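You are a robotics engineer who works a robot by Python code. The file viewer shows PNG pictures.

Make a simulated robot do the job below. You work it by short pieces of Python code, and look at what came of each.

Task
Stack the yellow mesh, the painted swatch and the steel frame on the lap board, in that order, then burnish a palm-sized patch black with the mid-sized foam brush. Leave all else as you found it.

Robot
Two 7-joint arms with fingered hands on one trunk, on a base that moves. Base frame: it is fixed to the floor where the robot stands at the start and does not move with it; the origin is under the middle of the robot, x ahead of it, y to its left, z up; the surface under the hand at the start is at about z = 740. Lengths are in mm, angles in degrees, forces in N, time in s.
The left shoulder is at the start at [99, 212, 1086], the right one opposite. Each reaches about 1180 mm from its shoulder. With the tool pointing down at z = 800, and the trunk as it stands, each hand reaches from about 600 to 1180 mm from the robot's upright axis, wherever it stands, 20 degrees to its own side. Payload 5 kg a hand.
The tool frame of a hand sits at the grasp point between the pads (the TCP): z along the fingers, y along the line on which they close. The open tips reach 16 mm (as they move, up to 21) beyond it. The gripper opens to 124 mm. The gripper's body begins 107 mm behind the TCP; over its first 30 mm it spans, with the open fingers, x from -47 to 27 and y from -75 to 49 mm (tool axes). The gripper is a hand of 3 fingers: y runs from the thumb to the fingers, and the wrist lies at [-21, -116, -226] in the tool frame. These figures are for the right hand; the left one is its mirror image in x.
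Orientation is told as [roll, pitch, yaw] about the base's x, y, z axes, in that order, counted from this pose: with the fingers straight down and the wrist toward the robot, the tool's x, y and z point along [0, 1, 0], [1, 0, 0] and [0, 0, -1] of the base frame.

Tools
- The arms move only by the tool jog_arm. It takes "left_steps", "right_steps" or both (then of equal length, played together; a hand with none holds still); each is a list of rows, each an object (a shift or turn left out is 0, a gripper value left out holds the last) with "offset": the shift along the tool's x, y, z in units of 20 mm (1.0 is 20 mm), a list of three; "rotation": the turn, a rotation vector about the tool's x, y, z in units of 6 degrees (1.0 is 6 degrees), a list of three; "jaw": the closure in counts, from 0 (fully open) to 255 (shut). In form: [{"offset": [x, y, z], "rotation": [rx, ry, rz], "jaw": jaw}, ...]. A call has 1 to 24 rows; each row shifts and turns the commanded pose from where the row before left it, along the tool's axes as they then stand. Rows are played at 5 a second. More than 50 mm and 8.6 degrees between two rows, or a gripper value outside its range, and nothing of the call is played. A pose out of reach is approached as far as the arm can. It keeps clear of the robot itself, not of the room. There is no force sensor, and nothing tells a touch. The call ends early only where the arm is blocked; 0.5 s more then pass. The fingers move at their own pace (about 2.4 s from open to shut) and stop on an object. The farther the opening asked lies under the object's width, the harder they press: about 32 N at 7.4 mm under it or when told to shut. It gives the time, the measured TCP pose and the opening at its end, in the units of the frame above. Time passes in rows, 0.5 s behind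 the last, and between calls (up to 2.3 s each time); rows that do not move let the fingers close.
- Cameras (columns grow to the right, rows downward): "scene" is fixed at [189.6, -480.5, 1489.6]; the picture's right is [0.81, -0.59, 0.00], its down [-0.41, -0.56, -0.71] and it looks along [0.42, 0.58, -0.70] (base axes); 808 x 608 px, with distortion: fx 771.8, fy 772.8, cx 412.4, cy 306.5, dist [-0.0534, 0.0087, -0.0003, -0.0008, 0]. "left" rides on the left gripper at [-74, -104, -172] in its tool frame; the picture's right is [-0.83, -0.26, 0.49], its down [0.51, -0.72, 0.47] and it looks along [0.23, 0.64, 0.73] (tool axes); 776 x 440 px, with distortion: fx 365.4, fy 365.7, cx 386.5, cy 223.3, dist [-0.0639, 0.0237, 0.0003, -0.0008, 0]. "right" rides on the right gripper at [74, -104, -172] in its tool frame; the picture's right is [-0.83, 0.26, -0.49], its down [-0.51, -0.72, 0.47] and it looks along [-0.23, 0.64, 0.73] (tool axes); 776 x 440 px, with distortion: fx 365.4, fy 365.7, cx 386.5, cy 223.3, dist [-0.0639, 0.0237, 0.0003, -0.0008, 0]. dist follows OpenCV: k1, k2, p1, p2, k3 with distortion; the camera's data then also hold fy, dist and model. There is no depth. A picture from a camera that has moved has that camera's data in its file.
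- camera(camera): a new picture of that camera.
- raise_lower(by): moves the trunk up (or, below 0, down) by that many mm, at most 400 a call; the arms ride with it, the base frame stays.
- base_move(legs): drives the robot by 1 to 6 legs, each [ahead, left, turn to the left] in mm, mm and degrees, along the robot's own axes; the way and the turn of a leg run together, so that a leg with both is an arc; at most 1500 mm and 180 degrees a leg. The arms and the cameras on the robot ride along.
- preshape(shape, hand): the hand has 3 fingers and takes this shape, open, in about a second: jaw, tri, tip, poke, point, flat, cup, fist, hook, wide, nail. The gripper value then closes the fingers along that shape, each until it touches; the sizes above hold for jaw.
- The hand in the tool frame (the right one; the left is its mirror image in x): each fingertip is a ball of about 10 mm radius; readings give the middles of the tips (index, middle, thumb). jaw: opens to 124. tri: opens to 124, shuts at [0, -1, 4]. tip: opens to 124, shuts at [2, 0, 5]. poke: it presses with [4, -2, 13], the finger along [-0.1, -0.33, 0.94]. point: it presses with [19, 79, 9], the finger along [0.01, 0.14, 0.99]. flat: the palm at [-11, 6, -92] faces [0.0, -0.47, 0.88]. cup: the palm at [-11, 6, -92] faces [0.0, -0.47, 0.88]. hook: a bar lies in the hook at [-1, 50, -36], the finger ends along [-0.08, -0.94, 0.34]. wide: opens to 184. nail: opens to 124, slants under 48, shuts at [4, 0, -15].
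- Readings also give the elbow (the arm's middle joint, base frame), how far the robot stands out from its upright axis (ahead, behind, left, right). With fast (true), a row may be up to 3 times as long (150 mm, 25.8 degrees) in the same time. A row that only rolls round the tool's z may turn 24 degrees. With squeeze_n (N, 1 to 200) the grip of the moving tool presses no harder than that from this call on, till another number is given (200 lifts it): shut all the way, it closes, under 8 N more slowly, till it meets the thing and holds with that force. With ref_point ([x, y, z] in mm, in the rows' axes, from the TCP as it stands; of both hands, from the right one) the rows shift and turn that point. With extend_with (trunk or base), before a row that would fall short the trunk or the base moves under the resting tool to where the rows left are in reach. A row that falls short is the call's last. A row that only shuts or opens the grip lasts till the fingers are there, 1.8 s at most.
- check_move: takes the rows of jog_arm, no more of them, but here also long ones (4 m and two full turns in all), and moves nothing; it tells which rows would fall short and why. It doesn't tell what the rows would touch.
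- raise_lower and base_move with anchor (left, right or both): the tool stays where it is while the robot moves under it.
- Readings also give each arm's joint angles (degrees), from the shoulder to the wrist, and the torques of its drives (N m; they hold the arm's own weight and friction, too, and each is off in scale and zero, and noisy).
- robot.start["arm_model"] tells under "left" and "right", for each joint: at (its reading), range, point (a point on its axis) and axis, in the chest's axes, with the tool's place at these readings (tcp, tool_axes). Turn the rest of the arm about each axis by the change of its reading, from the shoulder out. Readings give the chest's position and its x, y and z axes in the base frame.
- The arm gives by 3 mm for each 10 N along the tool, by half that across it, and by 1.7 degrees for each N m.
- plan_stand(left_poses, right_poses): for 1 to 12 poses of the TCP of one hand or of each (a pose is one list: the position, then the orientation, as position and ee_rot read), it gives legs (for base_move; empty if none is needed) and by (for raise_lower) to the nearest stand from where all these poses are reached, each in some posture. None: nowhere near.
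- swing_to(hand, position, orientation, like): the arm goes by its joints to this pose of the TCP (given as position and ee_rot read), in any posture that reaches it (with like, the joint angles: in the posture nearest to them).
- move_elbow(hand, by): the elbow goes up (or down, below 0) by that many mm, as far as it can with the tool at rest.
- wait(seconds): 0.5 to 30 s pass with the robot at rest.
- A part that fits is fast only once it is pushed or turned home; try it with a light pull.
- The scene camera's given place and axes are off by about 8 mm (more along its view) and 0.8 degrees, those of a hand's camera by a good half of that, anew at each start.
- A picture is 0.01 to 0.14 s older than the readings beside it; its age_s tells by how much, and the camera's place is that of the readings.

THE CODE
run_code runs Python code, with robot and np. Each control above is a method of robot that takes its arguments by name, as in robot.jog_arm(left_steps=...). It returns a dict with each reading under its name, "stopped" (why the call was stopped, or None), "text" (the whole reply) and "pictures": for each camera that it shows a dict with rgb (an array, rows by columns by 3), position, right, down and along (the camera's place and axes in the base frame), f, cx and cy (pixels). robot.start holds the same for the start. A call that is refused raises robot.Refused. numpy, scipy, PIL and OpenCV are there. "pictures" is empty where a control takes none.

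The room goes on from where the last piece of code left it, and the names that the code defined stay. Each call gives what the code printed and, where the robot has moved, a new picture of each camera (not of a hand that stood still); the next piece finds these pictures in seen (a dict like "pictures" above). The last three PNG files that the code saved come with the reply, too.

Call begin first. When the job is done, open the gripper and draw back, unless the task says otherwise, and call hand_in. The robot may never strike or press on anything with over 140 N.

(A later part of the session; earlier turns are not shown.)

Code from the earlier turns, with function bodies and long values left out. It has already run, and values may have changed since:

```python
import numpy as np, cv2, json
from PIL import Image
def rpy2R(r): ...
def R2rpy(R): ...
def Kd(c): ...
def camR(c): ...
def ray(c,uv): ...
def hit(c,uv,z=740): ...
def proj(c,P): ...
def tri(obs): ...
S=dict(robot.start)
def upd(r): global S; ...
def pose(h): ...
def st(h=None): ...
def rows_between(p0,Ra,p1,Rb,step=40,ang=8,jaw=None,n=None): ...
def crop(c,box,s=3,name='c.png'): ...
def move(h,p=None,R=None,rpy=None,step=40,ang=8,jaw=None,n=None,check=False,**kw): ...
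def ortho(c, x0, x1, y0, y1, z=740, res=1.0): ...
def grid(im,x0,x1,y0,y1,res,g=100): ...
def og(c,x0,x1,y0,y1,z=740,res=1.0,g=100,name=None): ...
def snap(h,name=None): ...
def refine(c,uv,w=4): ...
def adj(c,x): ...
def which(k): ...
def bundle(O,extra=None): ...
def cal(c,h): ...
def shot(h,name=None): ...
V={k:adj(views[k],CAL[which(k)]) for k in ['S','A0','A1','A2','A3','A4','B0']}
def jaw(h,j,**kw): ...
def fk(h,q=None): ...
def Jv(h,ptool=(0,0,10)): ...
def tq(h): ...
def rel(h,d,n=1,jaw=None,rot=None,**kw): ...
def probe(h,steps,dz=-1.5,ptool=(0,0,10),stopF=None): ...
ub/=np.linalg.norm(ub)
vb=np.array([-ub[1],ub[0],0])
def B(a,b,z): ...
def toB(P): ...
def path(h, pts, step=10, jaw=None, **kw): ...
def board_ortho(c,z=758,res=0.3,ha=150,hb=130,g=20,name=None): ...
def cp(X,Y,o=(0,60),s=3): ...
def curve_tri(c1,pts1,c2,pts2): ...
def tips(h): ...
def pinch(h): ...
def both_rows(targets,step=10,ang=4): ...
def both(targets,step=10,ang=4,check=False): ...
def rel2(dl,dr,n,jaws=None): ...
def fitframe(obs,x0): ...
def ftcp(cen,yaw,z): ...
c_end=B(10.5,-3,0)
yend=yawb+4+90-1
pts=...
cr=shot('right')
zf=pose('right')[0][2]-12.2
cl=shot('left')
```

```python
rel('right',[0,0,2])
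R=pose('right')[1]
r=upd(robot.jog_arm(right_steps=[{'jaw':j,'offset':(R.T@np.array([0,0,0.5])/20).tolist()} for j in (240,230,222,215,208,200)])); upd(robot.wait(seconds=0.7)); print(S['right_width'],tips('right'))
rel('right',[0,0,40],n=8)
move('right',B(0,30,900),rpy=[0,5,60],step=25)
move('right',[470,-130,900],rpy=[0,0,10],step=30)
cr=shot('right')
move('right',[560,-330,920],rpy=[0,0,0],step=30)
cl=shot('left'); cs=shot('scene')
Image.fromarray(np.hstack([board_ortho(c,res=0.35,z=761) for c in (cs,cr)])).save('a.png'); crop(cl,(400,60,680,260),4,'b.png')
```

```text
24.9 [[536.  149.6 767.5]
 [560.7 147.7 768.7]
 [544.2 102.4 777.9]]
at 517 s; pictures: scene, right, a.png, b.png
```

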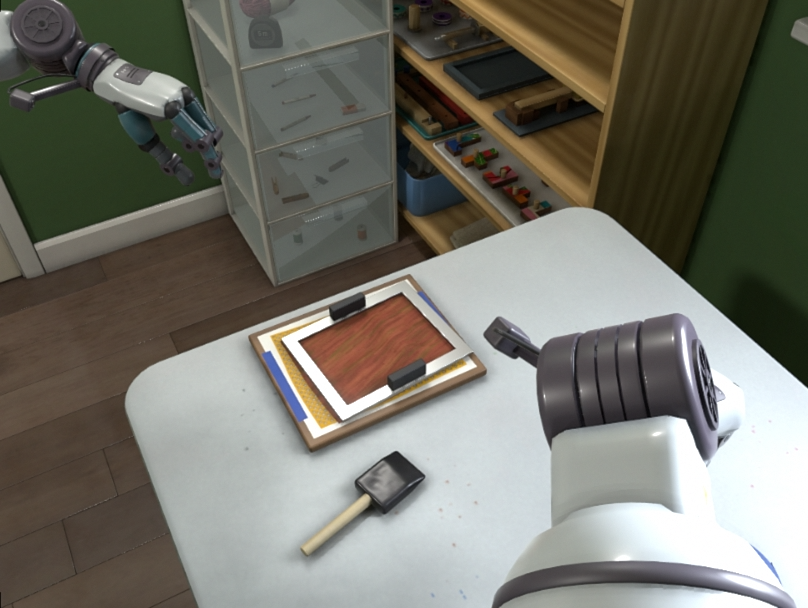

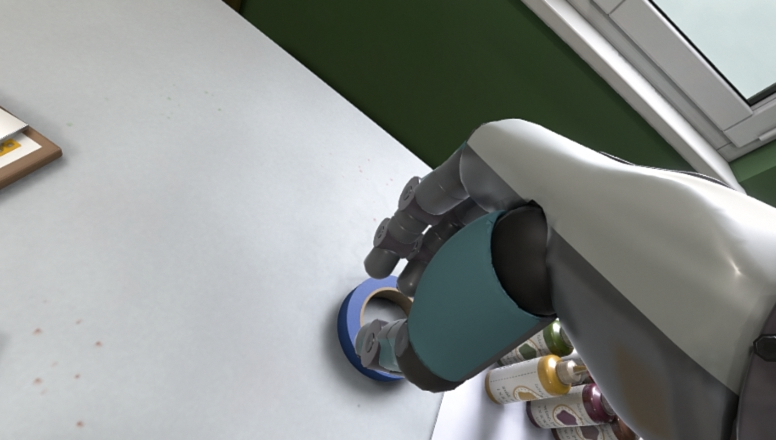

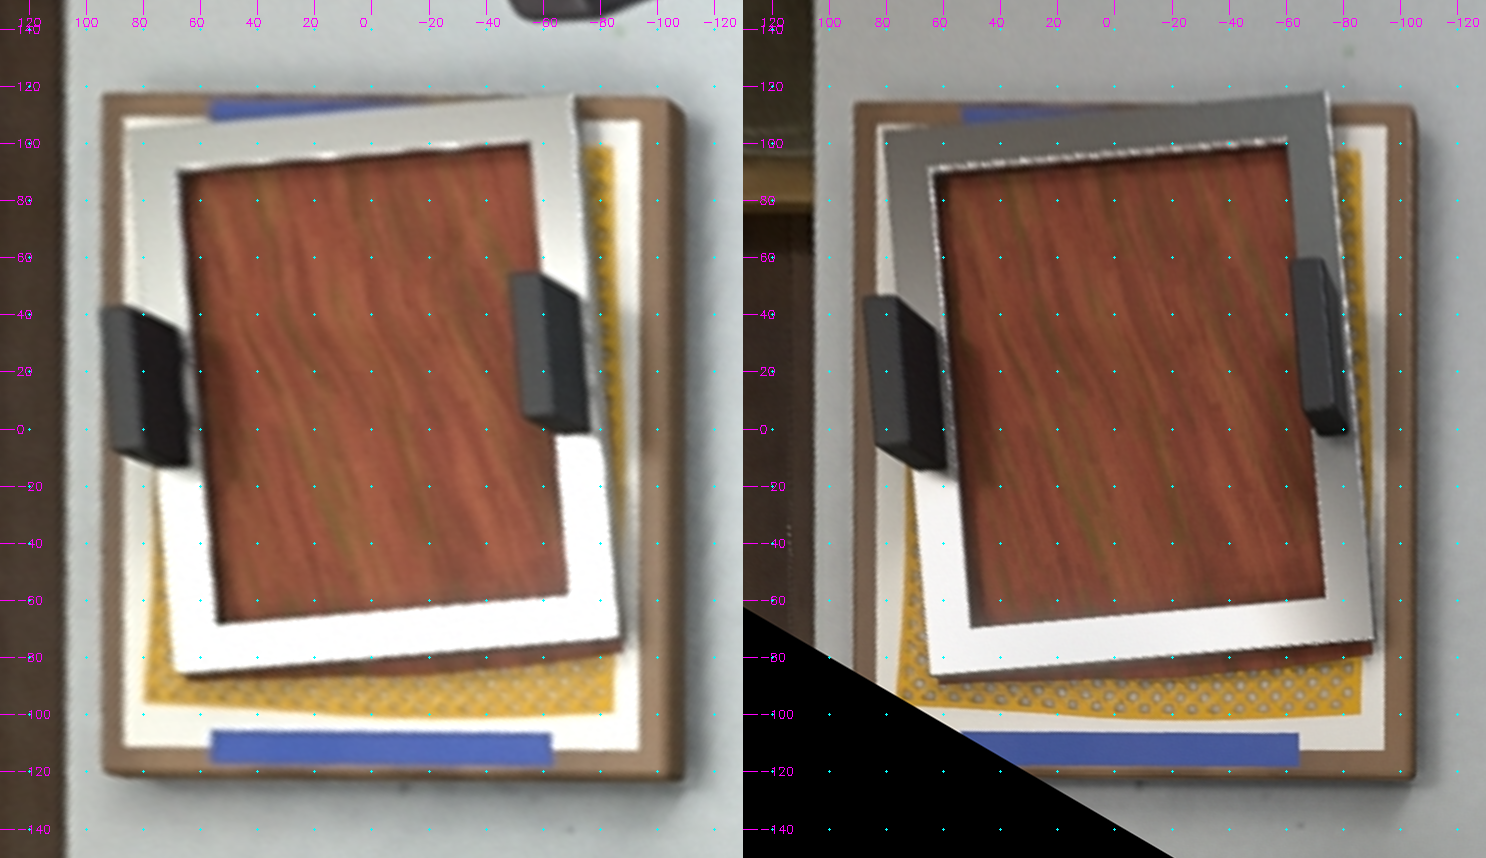

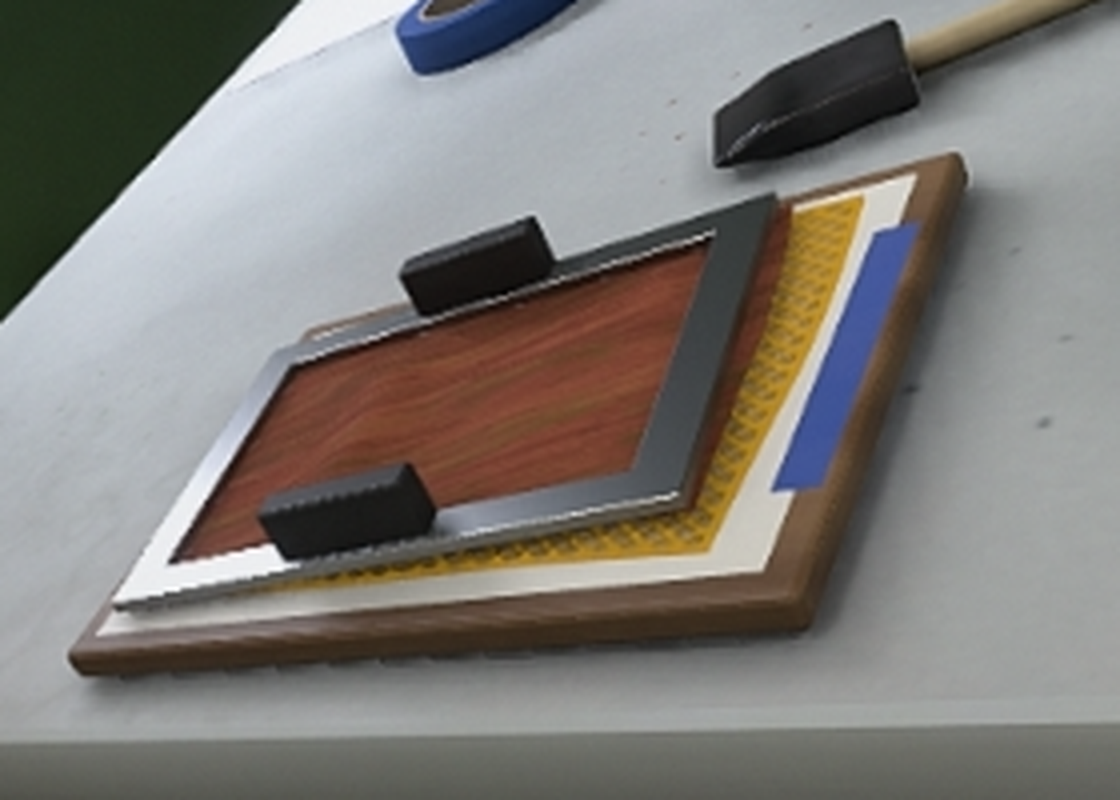

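```python
V['S2']=cs
for nm,p,rpy in [('E1',[440,-200,880],[0,0,10]),('E2',[430,-230,860],[0,-15,75])]:
    t=move('right',p,rpy=rpy,check=True)
    if not t.startswith('every'): print(nm,t); continue
    move('right',p,rpy=rpy,step=30); shot('right',nm); st('right')
    crop(V[nm],(0,60,480,440),3,nm+'.png')
```

```text
right [441.2, -201.8, 878.5] [-0.2, -0.1, 9.8] w 25.1 tri q [121.6, 59.5, -82.5, 127.4, 58.5, -74.8, 60.7] elb [126.8, -635.8, 1072.9]
right [429.8, -229.6, 859.2] [0.1, -15.5, 75.2] w 25.1 tri q [111.4, 68.7, -77.1, 112.2, 119.5, -49.1, -45.8] elb [57.7, -670.7, 1040.9]
at 521 s; pictures: scene, right, E1.png, E2.png
```

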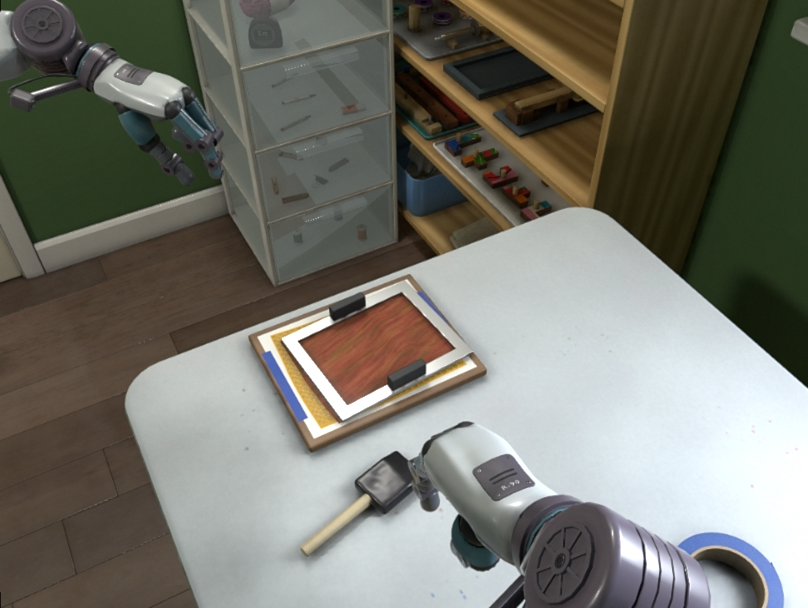

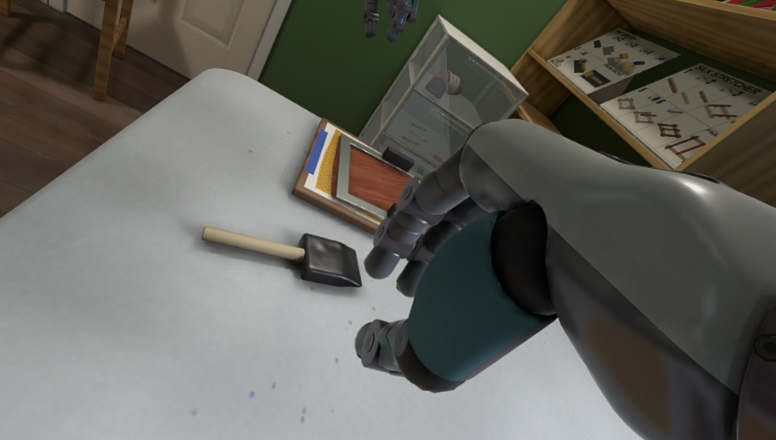

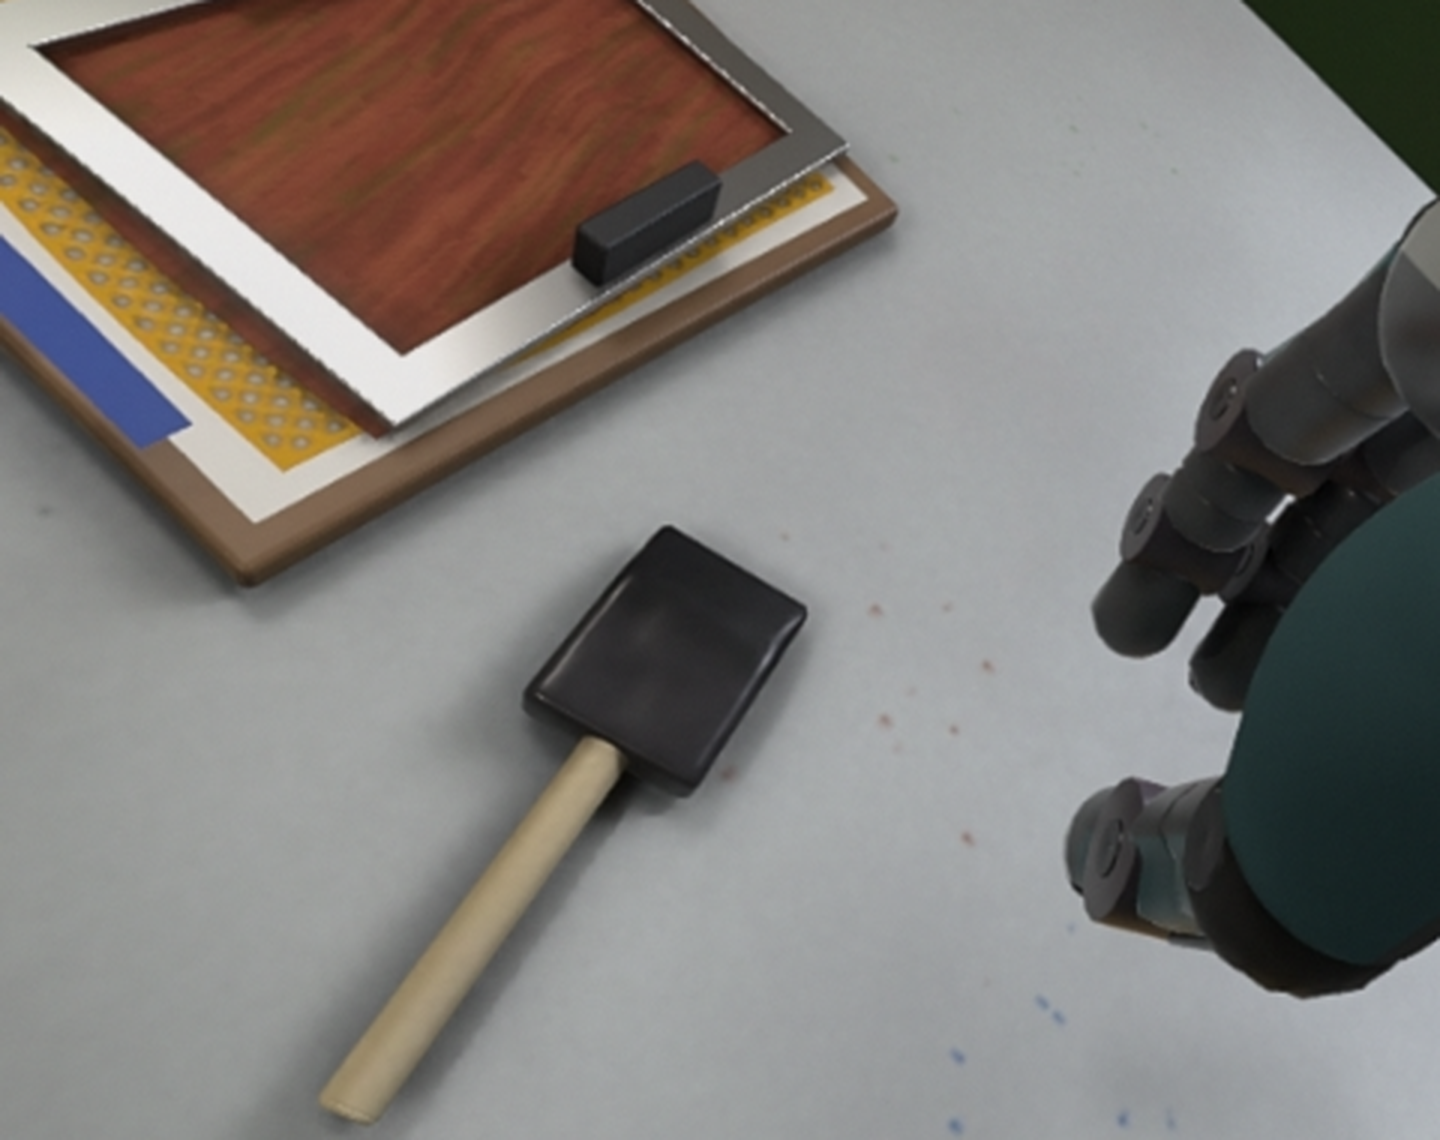

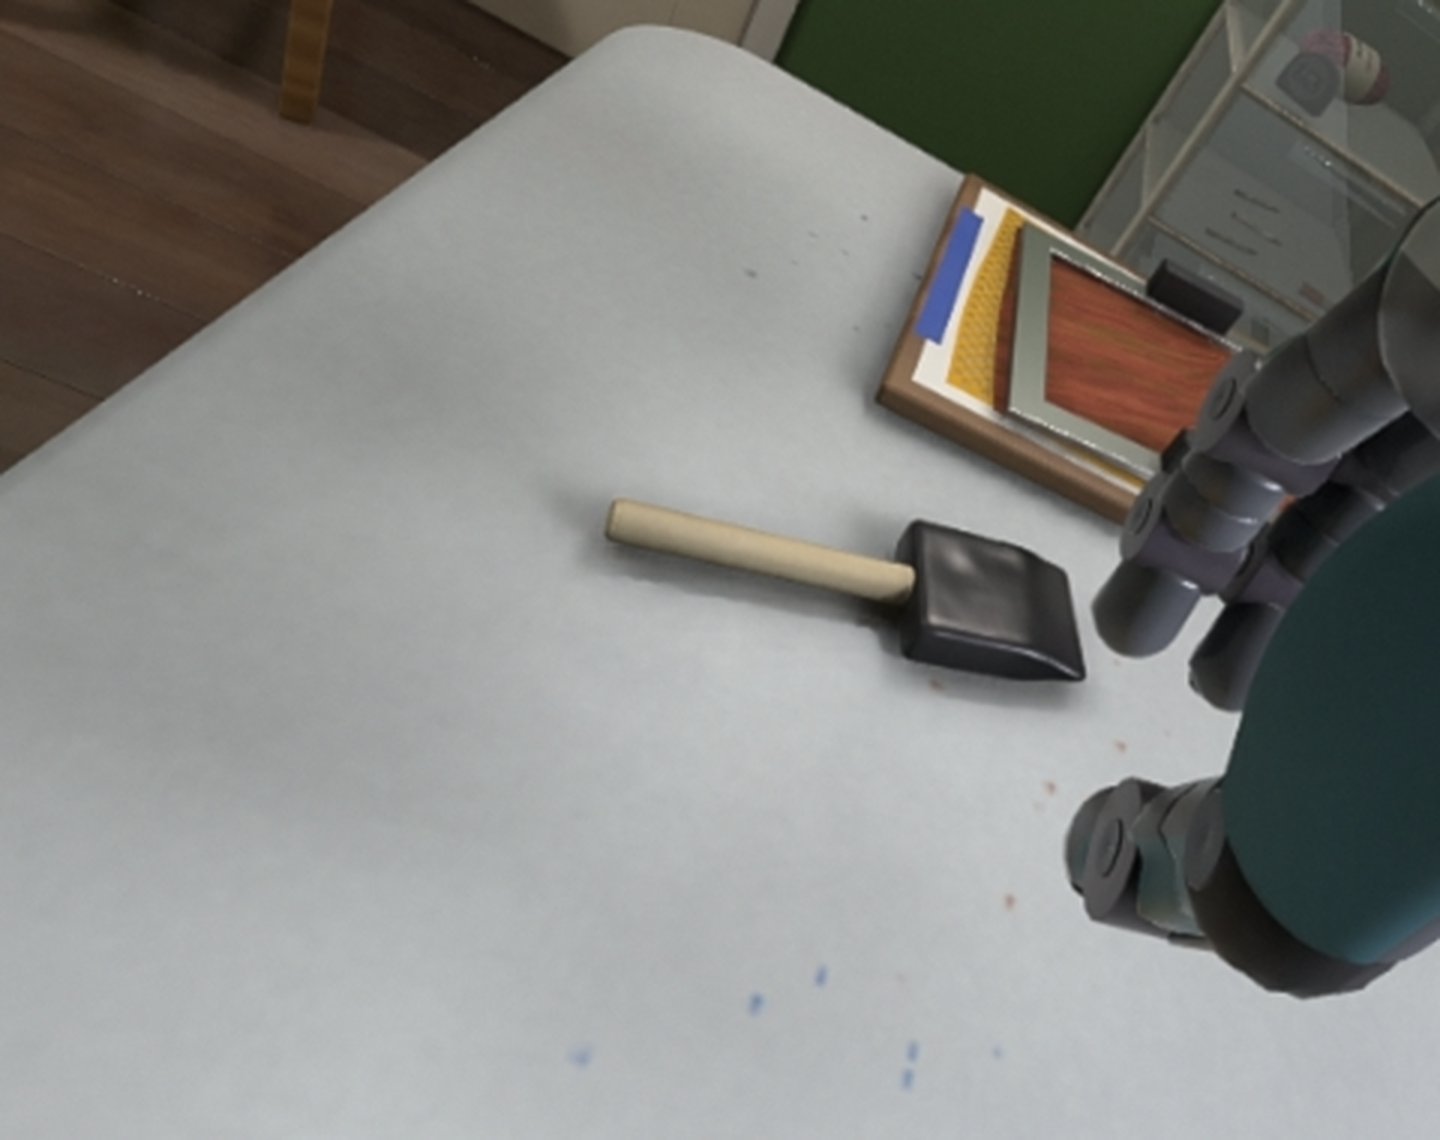

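```python
BP={}
for n,a,b in [('end',(349,1106),(612,520)),('neck',(603,751),(907,583)),('tipL',(666,526),(1066,572)),('tipR',(808,611),(1086,678)),('speck1',(967,838),(1009,901)),('speck2',(957,1055),(755,1003)),('speck3',(884,720),(1050,788)),
  ('paper_nr',(255,522),(912,379)),('frame_nr',(394,425),(1007,408)),('frame_inr',(403,354),(1044,401)),('frame_inl',(31,46),(1051,249))]:
    P,e=tri([(V['E1'],cp(*a)),(V['E2'],cp(*b))]); BP[n]=P; print(n,P,e,toB(P))
ax=(BP['tipL']+BP['tipR'])/2-BP['end']; print(np.linalg.norm(ax),np.degrees(np.arctan2(ax[1],ax[0])),np.linalg.norm(BP['tipL']-BP['tipR']))
```

```text
end [ 325.2 -122.2  746.5] [array([-0.7,  0.7]), array([0.6, 0.2])] [-176.5 -211.4  746.5]
neck [ 414.2 -110.6  748.9] [array([ 0.1, -0.1]), array([-0.1, -0. ])] [ -89.8 -188.3  748.9]
tipL [475.3 -79.1 748.5] [array([-0.1,  0.1]), array([ 0.1, -0. ])] [ -33.3 -149.1  748.5]
tipR [ 480.9 -126.9  749.5] [array([-0.1,  0.1]), array([ 0.1, -0. ])] [ -21.5 -195.7  749.5]
speck1 [ 457.9 -207.   738.7] [array([-0.3,  0.3]), array([0.4, 0. ])] [ -33.8 -278.1  738.7]
speck2 [ 401.9 -240.   725.7] [array([-5.3,  8. ]), array([10.3,  0.7])] [ -85.  -318.2  725.7]
speck3 [ 472.7 -165.5  738. ] [array([-0.3,  0.3]), array([0.4, 0. ])] [ -24.6 -235.   738. ]
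paper_nr [406.9 -10.3 752.9] [array([-0.6,  0.5]), array([0.4, 0.1])] [-110.2  -89.8  752.9]
frame_nr [444.7 -13.2 759.9] [array([-0.6,  0.5]), array([0.5, 0.1])] [-72.3 -87.7 759.9]
frame_inr [461.7   1.6 760.1] [array([-0.7,  0.6]), array([0.6, 0.1])] [-57.3 -70.8 760.1]
frame_inl [466.7 126.  761.3] [array([-0.6,  0.4]), array([0.3, 0. ])] [-68.6  53.2 761.3]
154.11815968474684 7.160934996645457 48.0819564335679
at 521 s; pictures: none, as the robot has not moved
```

```python
yb=7.2; ubr=np.array([np.cos(np.radians(yb)),np.sin(np.radians(yb)),0])
gp=np.array([413,-111.5,0])-26*ubr
print(move('right',[gp[0],gp[1],760],rpy=[0,0,yb+90],check=True))
move('right',[gp[0],gp[1],830],rpy=[0,0,yb+90],step=25,jaw=190)
move('right',[gp[0],gp[1],775],rpy=[0,0,yb+90],step=10); st('right'); print(tips('right'))
c=shot('right'); crop(c,(200,170,480,430),4,'a.png'); cl=shot('left'); crop(cl,(550,0,776,160),5,'b.png')
print(proj(c,[BP['end']+[0,0,4],BP['neck']+[0,0,4]]))
```

```text
every row is in reach
right fingertips at the last pose, as now bent (base frame): [[371.0, -94.0, 755.0], [396.0, -91.0, 755.0], [389.0, -139.0, 756.0]]
right [388.5, -114.1, 773.5] [0.3, 0.0, 97.6] w 30.8 tri q [113.5, 51.2, -85.1, 112.2, 105.9, -60.0, -44.1] elb [173.1, -590.8, 1016.3]
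[[ 374.   -89.7  769.3]
 [ 398.1  -86.3  768.3]
 [ 392.8 -141.4  769.7]]
[[281.5 263.5]
 [405.5 328.4]]
at 524 s; pictures: scene, right, a.png, b.png
```

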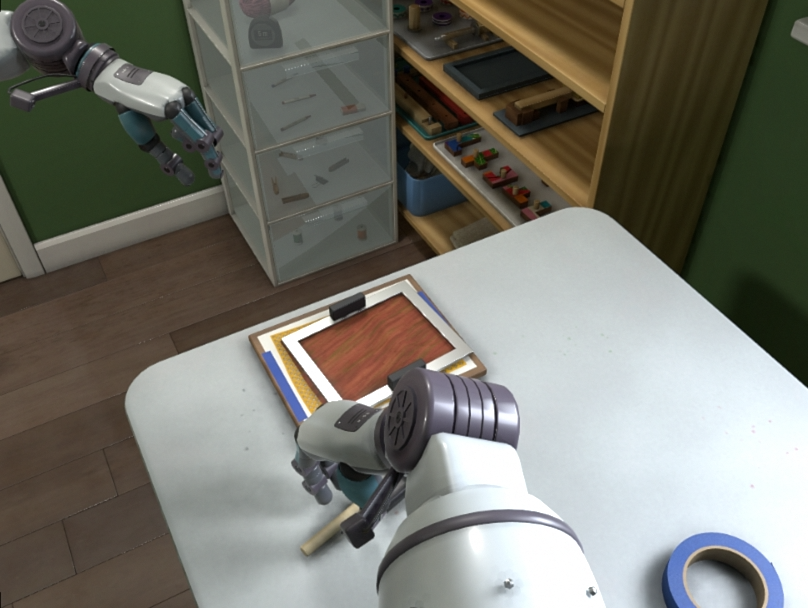

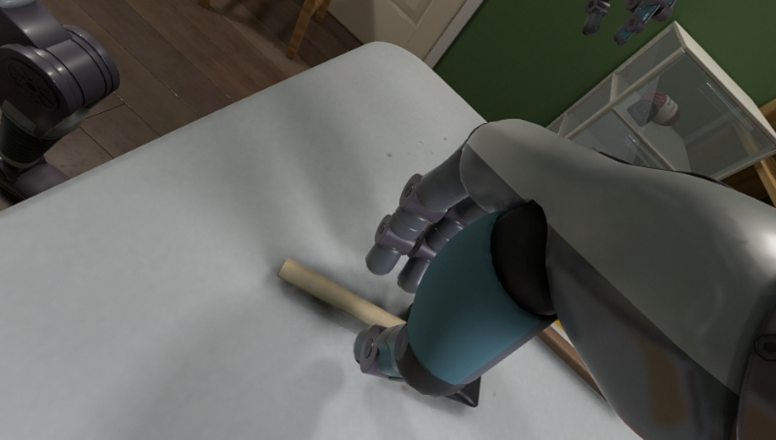

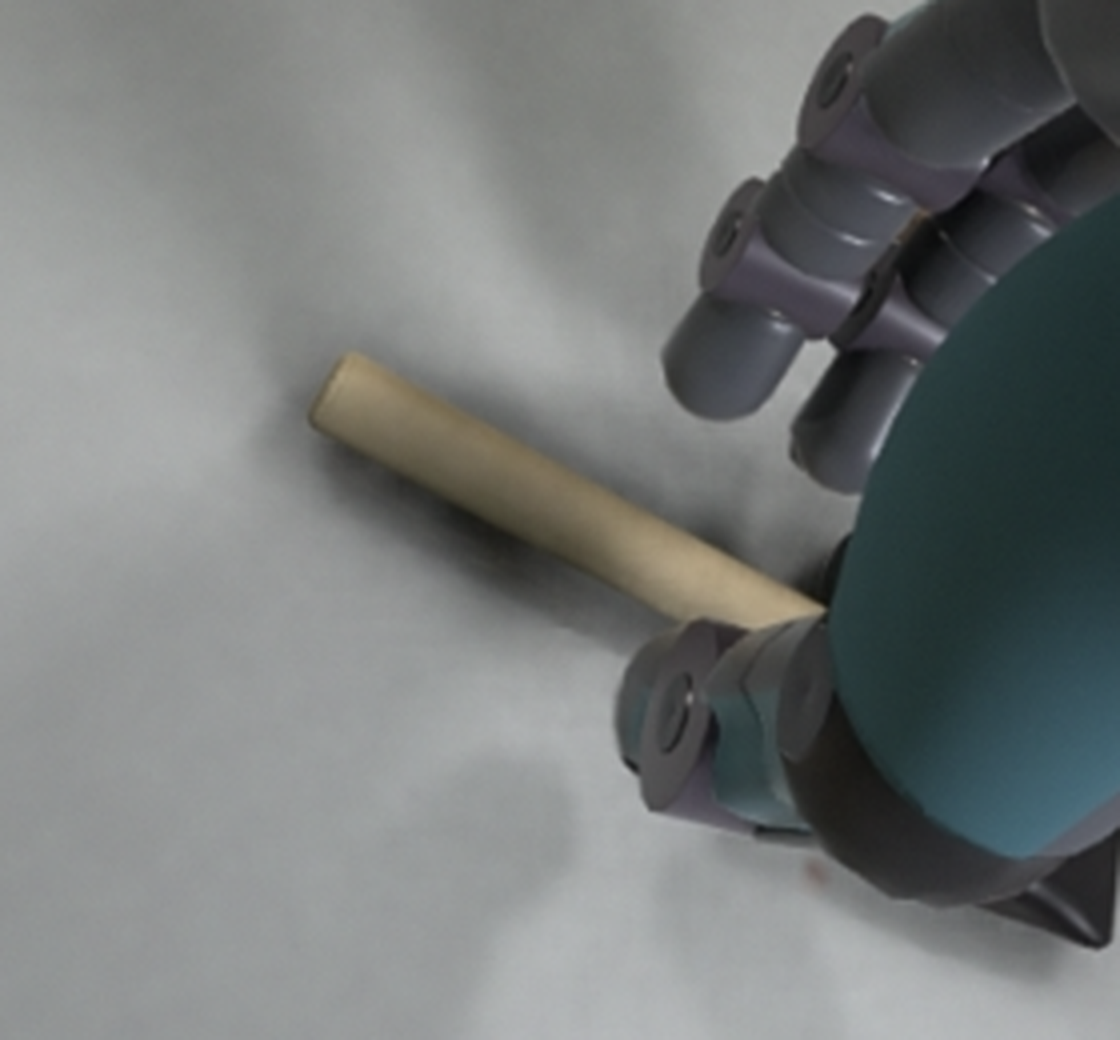

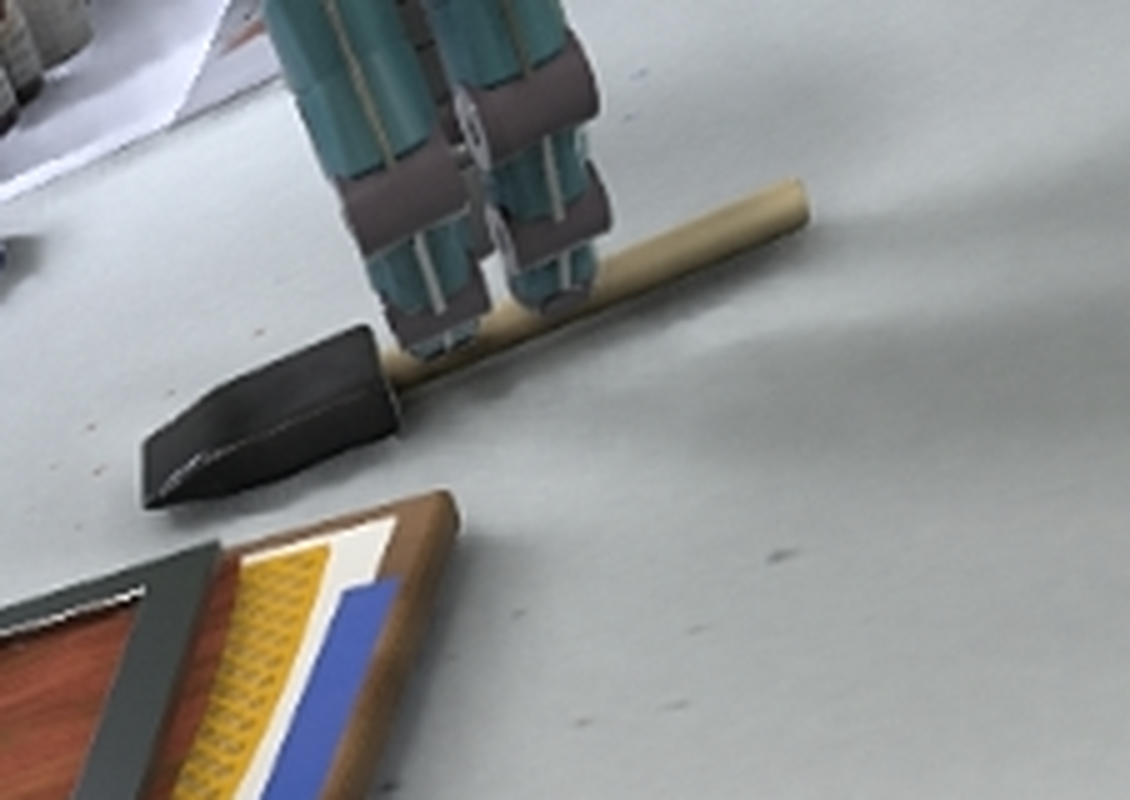

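```python
R=pose('right')[1]
rel('right',-1.5*R[:,1]+1.5*R[:,0]+np.array([0,0,-13]),n=4); print(S['right_position'])
probe('right',8,dz=-1,stopF=2)
r=upd(robot.jog_arm(right_steps=[{'jaw':j} for j in (200,210,220,230,240,255)])); jaw('right',255); st('right'); print(tips('right'),S['right_fingertips'])
BRUSH_PICK=pose('right')
c=shot('right','G0'); crop(c,(200,170,480,430),4,'a.png'); cl=shot('left','G0L')
rel('right',[0,0,20],n=5); st('right'); print(S['right_fingertips'])
c=shot('right','G1'); crop(c,(200,170,480,430),4,'b.png'); cl=shot('left'); crop(cl,(550,0,776,160),5,'c.png')
```

```text
[386.2, -114.3, 760.2]
cmd 759.2 [386.0, -115.4, 759.8] [0.3, 0.0, 97.5] Fz 0.6 [ 0.19 -2.59 -1.25 -0.79  0.01  0.05 -0.15] tipz [4.3, 5.1, 3.8] 30.8
cmd 758.2 [385.0, -116.3, 759.6] [0.3, 0.0, 97.5] Fz -0.3 [-1.41 -0.82 -0.38  0.13  0.2   0.14 -0.2 ] tipz [4.3, 5.1, 3.8] 30.8
cmd 757.2 [386.1, -116.2, 758.5] [0.3, 0.0, 97.6] Fz 0.4 [-0.72 -2.   -1.6   0.23  0.07  0.12 -0.08] tipz [4.3, 5.1, 3.8] 30.8
cmd 756.2 [385.1, -116.1, 756.6] [0.3, 0.0, 97.6] Fz 0.2 [-0.88 -1.57 -0.3  -0.51  0.02  0.12 -0.08] tipz [4.3, 5.1, 3.8] 30.6
cmd 755.2 [385.4, -116.3, 756.6] [0.3, 0.0, 97.5] Fz 2.0 [-1.22 -1.96 -2.59 -0.52 -0.06  0.05 -0.12] tipz [4.3, 5.1, 3.8] 30.7
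cmd 754.2 [385.3, -116.6, 756.6] [0.0, 0.0, 97.4] Fz 2.5 [-2.61 -1.85 -2.88  0.2  -0.15  0.2  -0.23] tipz [4.3, 5.1, 3.8] 31.3
right [385.8, -114.6, 762.0] [-0.2, -0.5, 97.3] w 9.0 tri q [112.6, 51.5, -86.0, 112.2, 105.3, -58.3, -45.1] elb [174.7, -594.0, 1012.8]
[[ 373.6 -107.   758.7]
 [ 397.2 -100.8  758.5]
 [ 385.6 -118.4  762.4]] [[11.1, 9.1, 3.3], [-13.0, 12.2, 3.7], [0.7, -3.7, -0.4]]
right [388.1, -116.7, 774.7] [0.0, -0.1, 97.4] w 0.0 tri q [113.3, 51.6, -85.1, 112.5, 105.8, -59.5, -44.5] elb [171.9, -594.6, 1019.7]
[[12.8, 7.0, 5.2], [-12.9, 7.4, 4.9], [0.1, -8.9, 3.9]]
at 533 s; pictures: scene, right, a.png, b.png, c.png
```

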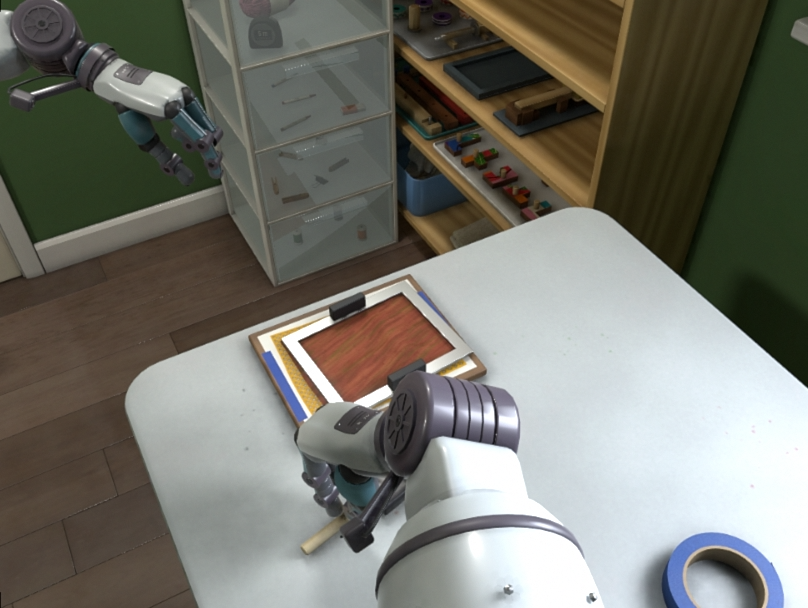

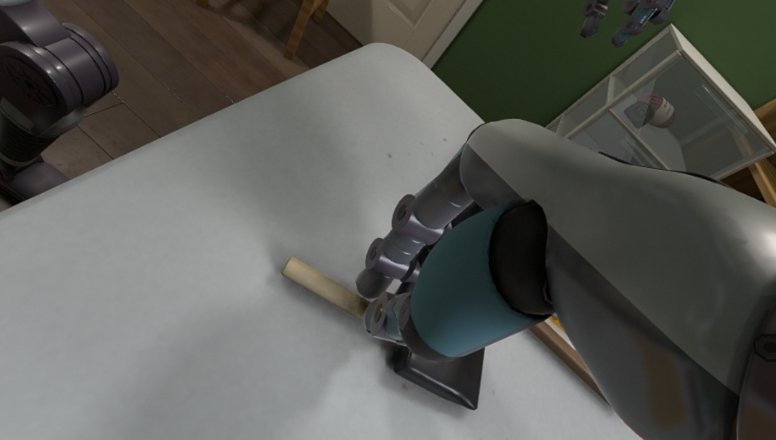

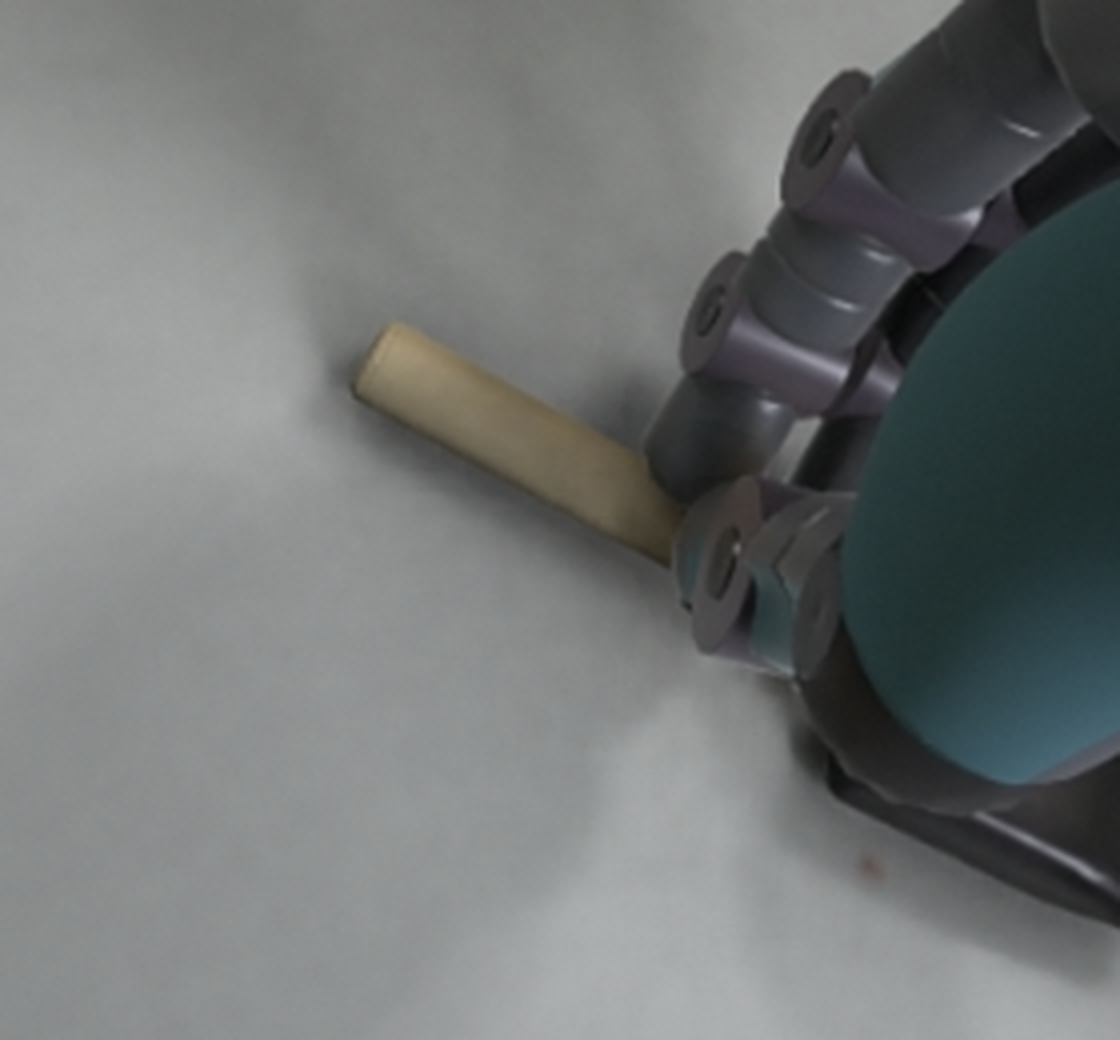

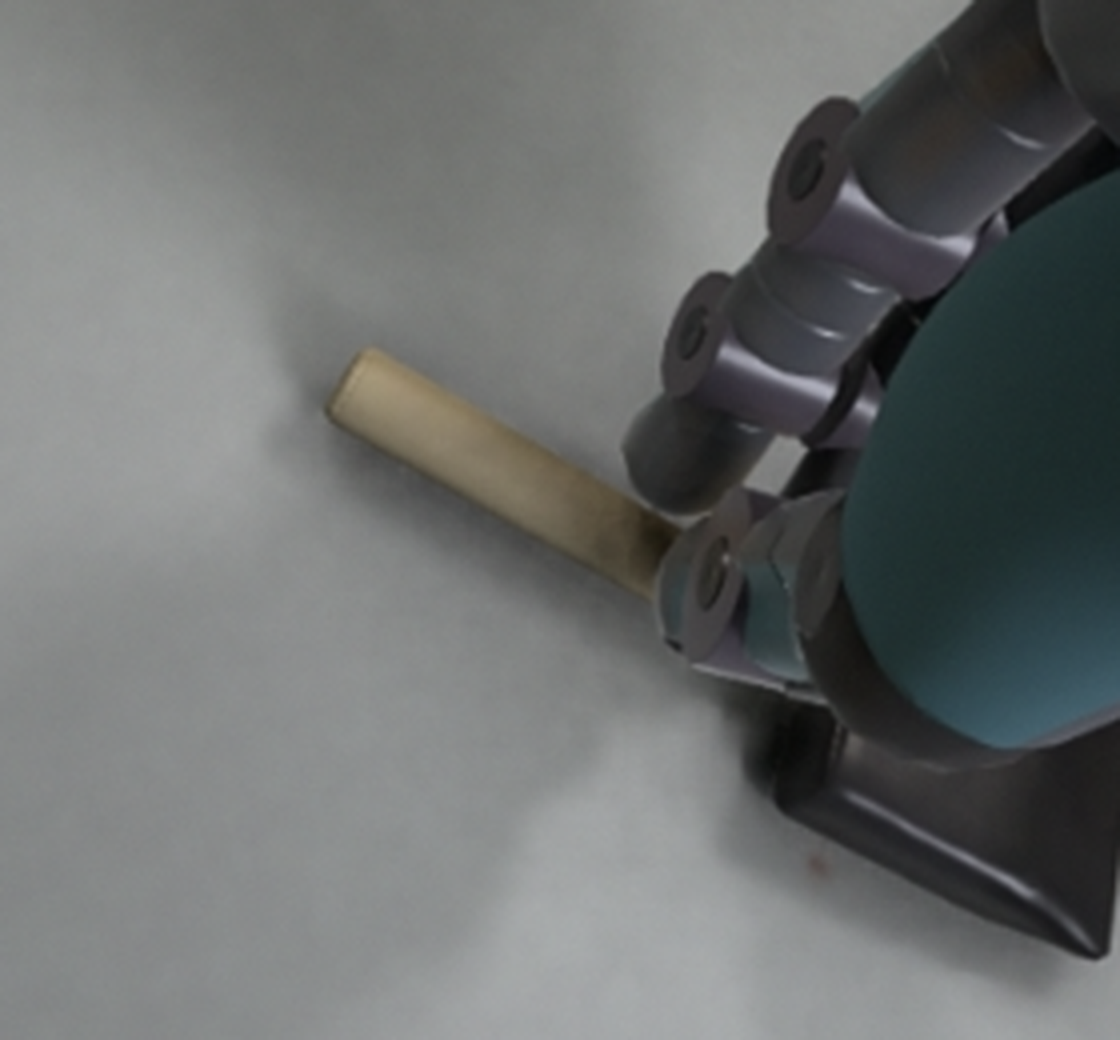

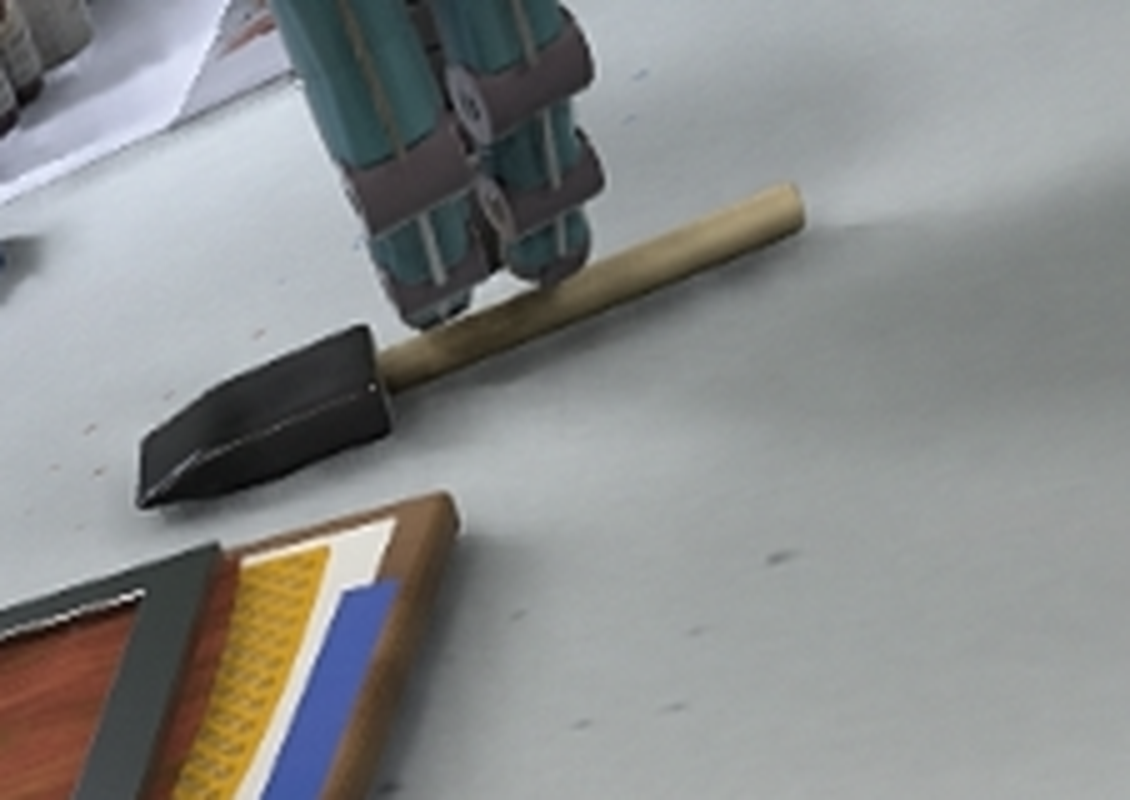

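```python
jaw('right',200); upd(robot.wait(seconds=0.5))
gp2=np.array([386.5,-114.5,0])
move('right',[gp2[0],gp2[1],770],rpy=[0,-3,yb+90],step=10)
move('right',[gp2[0],gp2[1],759],rpy=[0,-3,yb+90],step=4); print(tips('right'),S['right_width'])
probe('right',6,dz=-1,stopF=2)
r=upd(robot.jog_arm(right_steps=[{'jaw':j} for j in (210,218,226,234,244,255)],squeeze_n=8)); print(S['right_width'],S['right_fingertips'],S['right_position']); jaw('right',255); st('right'); print(tips('right'),S['right_fingertips'])
BRUSH_PICK=pose('right')
c=shot('right','G0'); crop(c,(200,170,480,430),4,'a.png'); cl=shot('left','G0L'); crop(cl,(550,0,776,160),5,'c.png')
```

```text
[[ 372.3  -94.9  754.3]
 [ 396.   -91.   754.4]
 [ 389.8 -139.4  753.2]] 25.5
cmd 757.3 [387.2, -116.0, 758.3] [0.2, -3.0, 97.0] Fz -0.1 [-0.89 -0.63  0.17 -0.09 -0.02  0.11  0.03] tipz [5.3, 5.1, 3.8] 25.5
cmd 756.3 [387.0, -116.1, 758.2] [0.2, -3.0, 97.0] Fz 2.4 [-2.71  1.7  -1.13 -0.49 -0.2   0.01 -0.15] tipz [5.3, 5.1, 3.8] 26.0
16.7 [[11.9, 14.4, 3.5], [-11.8, 15.2, 3.0], [0.1, -13.9, 1.9]] [387.1, -115.4, 755.4]
right [387.0, -115.4, 755.4] [0.2, -2.9, 97.1] w 16.7 tri q [110.3, 52.2, -84.3, 111.6, 107.0, -57.3, -47.4] elb [162.3, -598.2, 1003.8]
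[[ 373.4 -102.4  752.7]
 [ 396.8  -98.7  753.1]
 [ 388.7 -127.9  752.9]] [[11.9, 14.4, 3.5], [-11.8, 15.2, 3.0], [-0.2, -12.7, 1.9]]
at 539 s; pictures: scene, right, a.png, c.png
```

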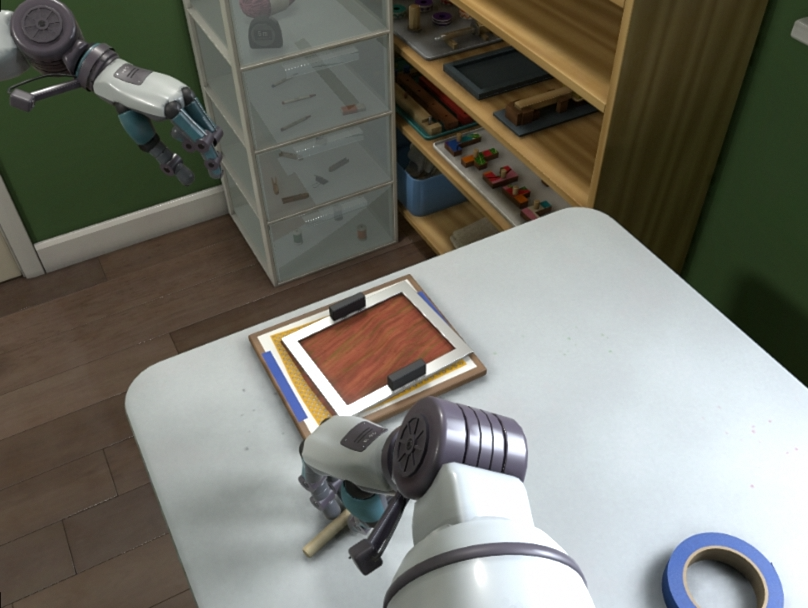

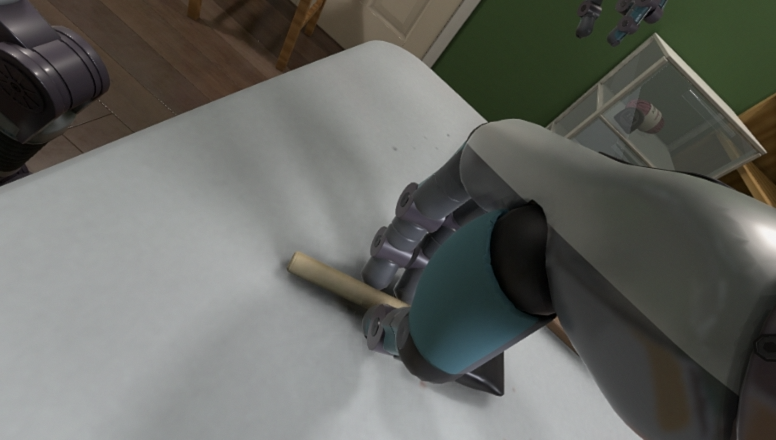

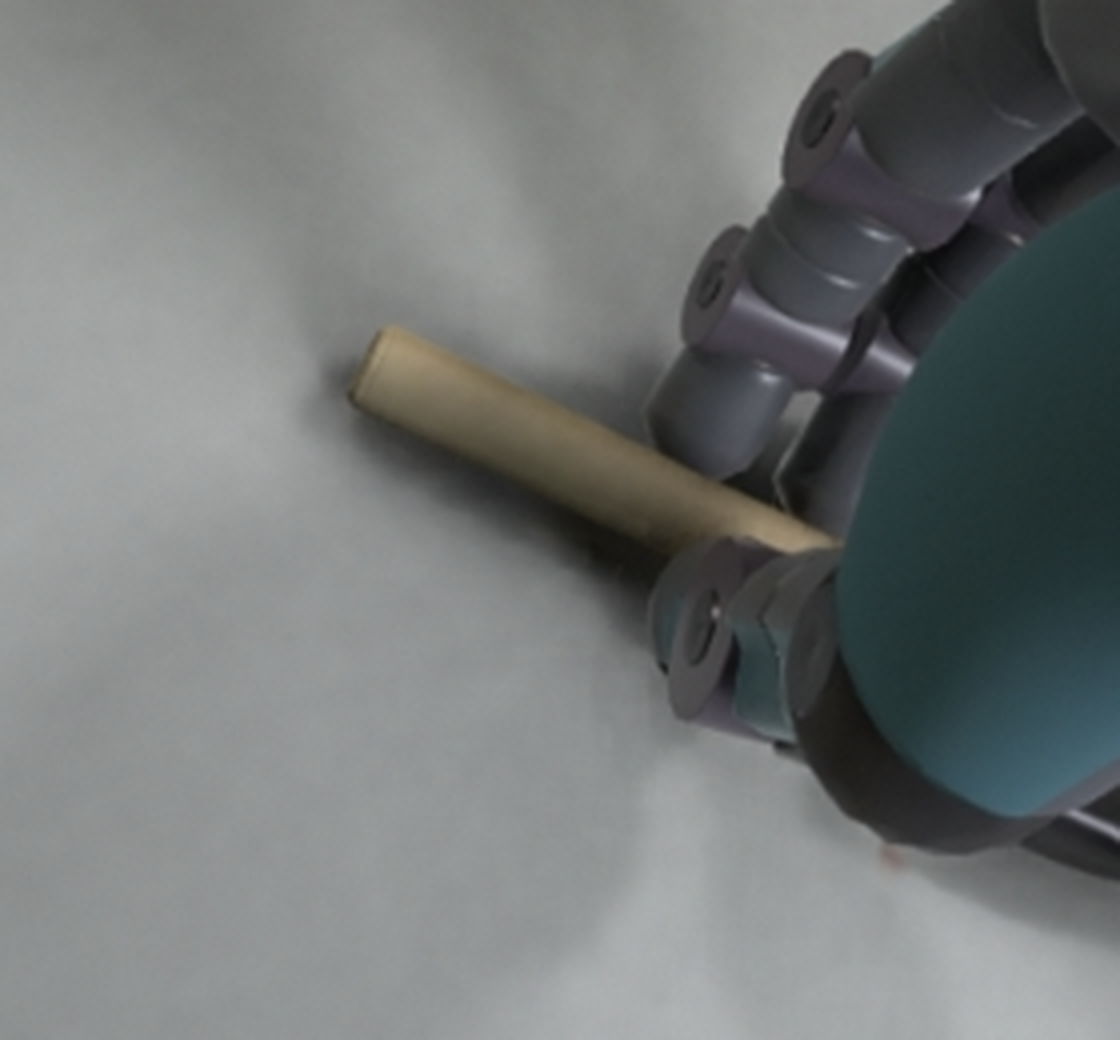

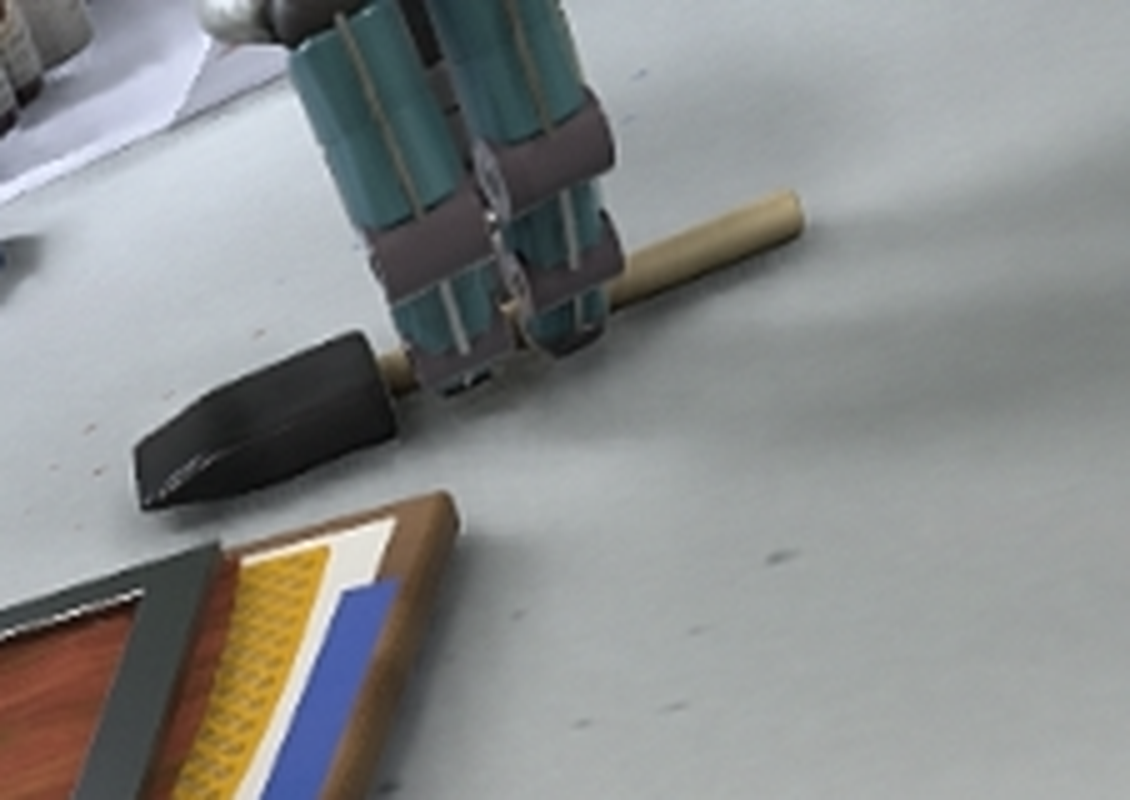

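```python
rel('right',[0,0,20],n=8); upd(robot.wait(seconds=1)); st('right'); print(S['right_fingertips'])
c=shot('right','G1'); crop(c,(200,170,540,430),3,'b.png'); cl=shot('left'); crop(cl,(550,0,776,160),5,'c.png')
```

```text
right [385.9, -115.2, 775.7] [0.2, -2.9, 97.1] w 0.0 tri q [112.3, 52.6, -84.2, 112.3, 108.2, -58.2, -46.5] elb [167.4, -600.6, 1014.8]
[[12.2, 5.7, 4.2], [-11.8, 6.3, 3.2], [0.1, -5.5, 3.1]]
at 542 s; pictures: scene, right, b.png, c.png
```

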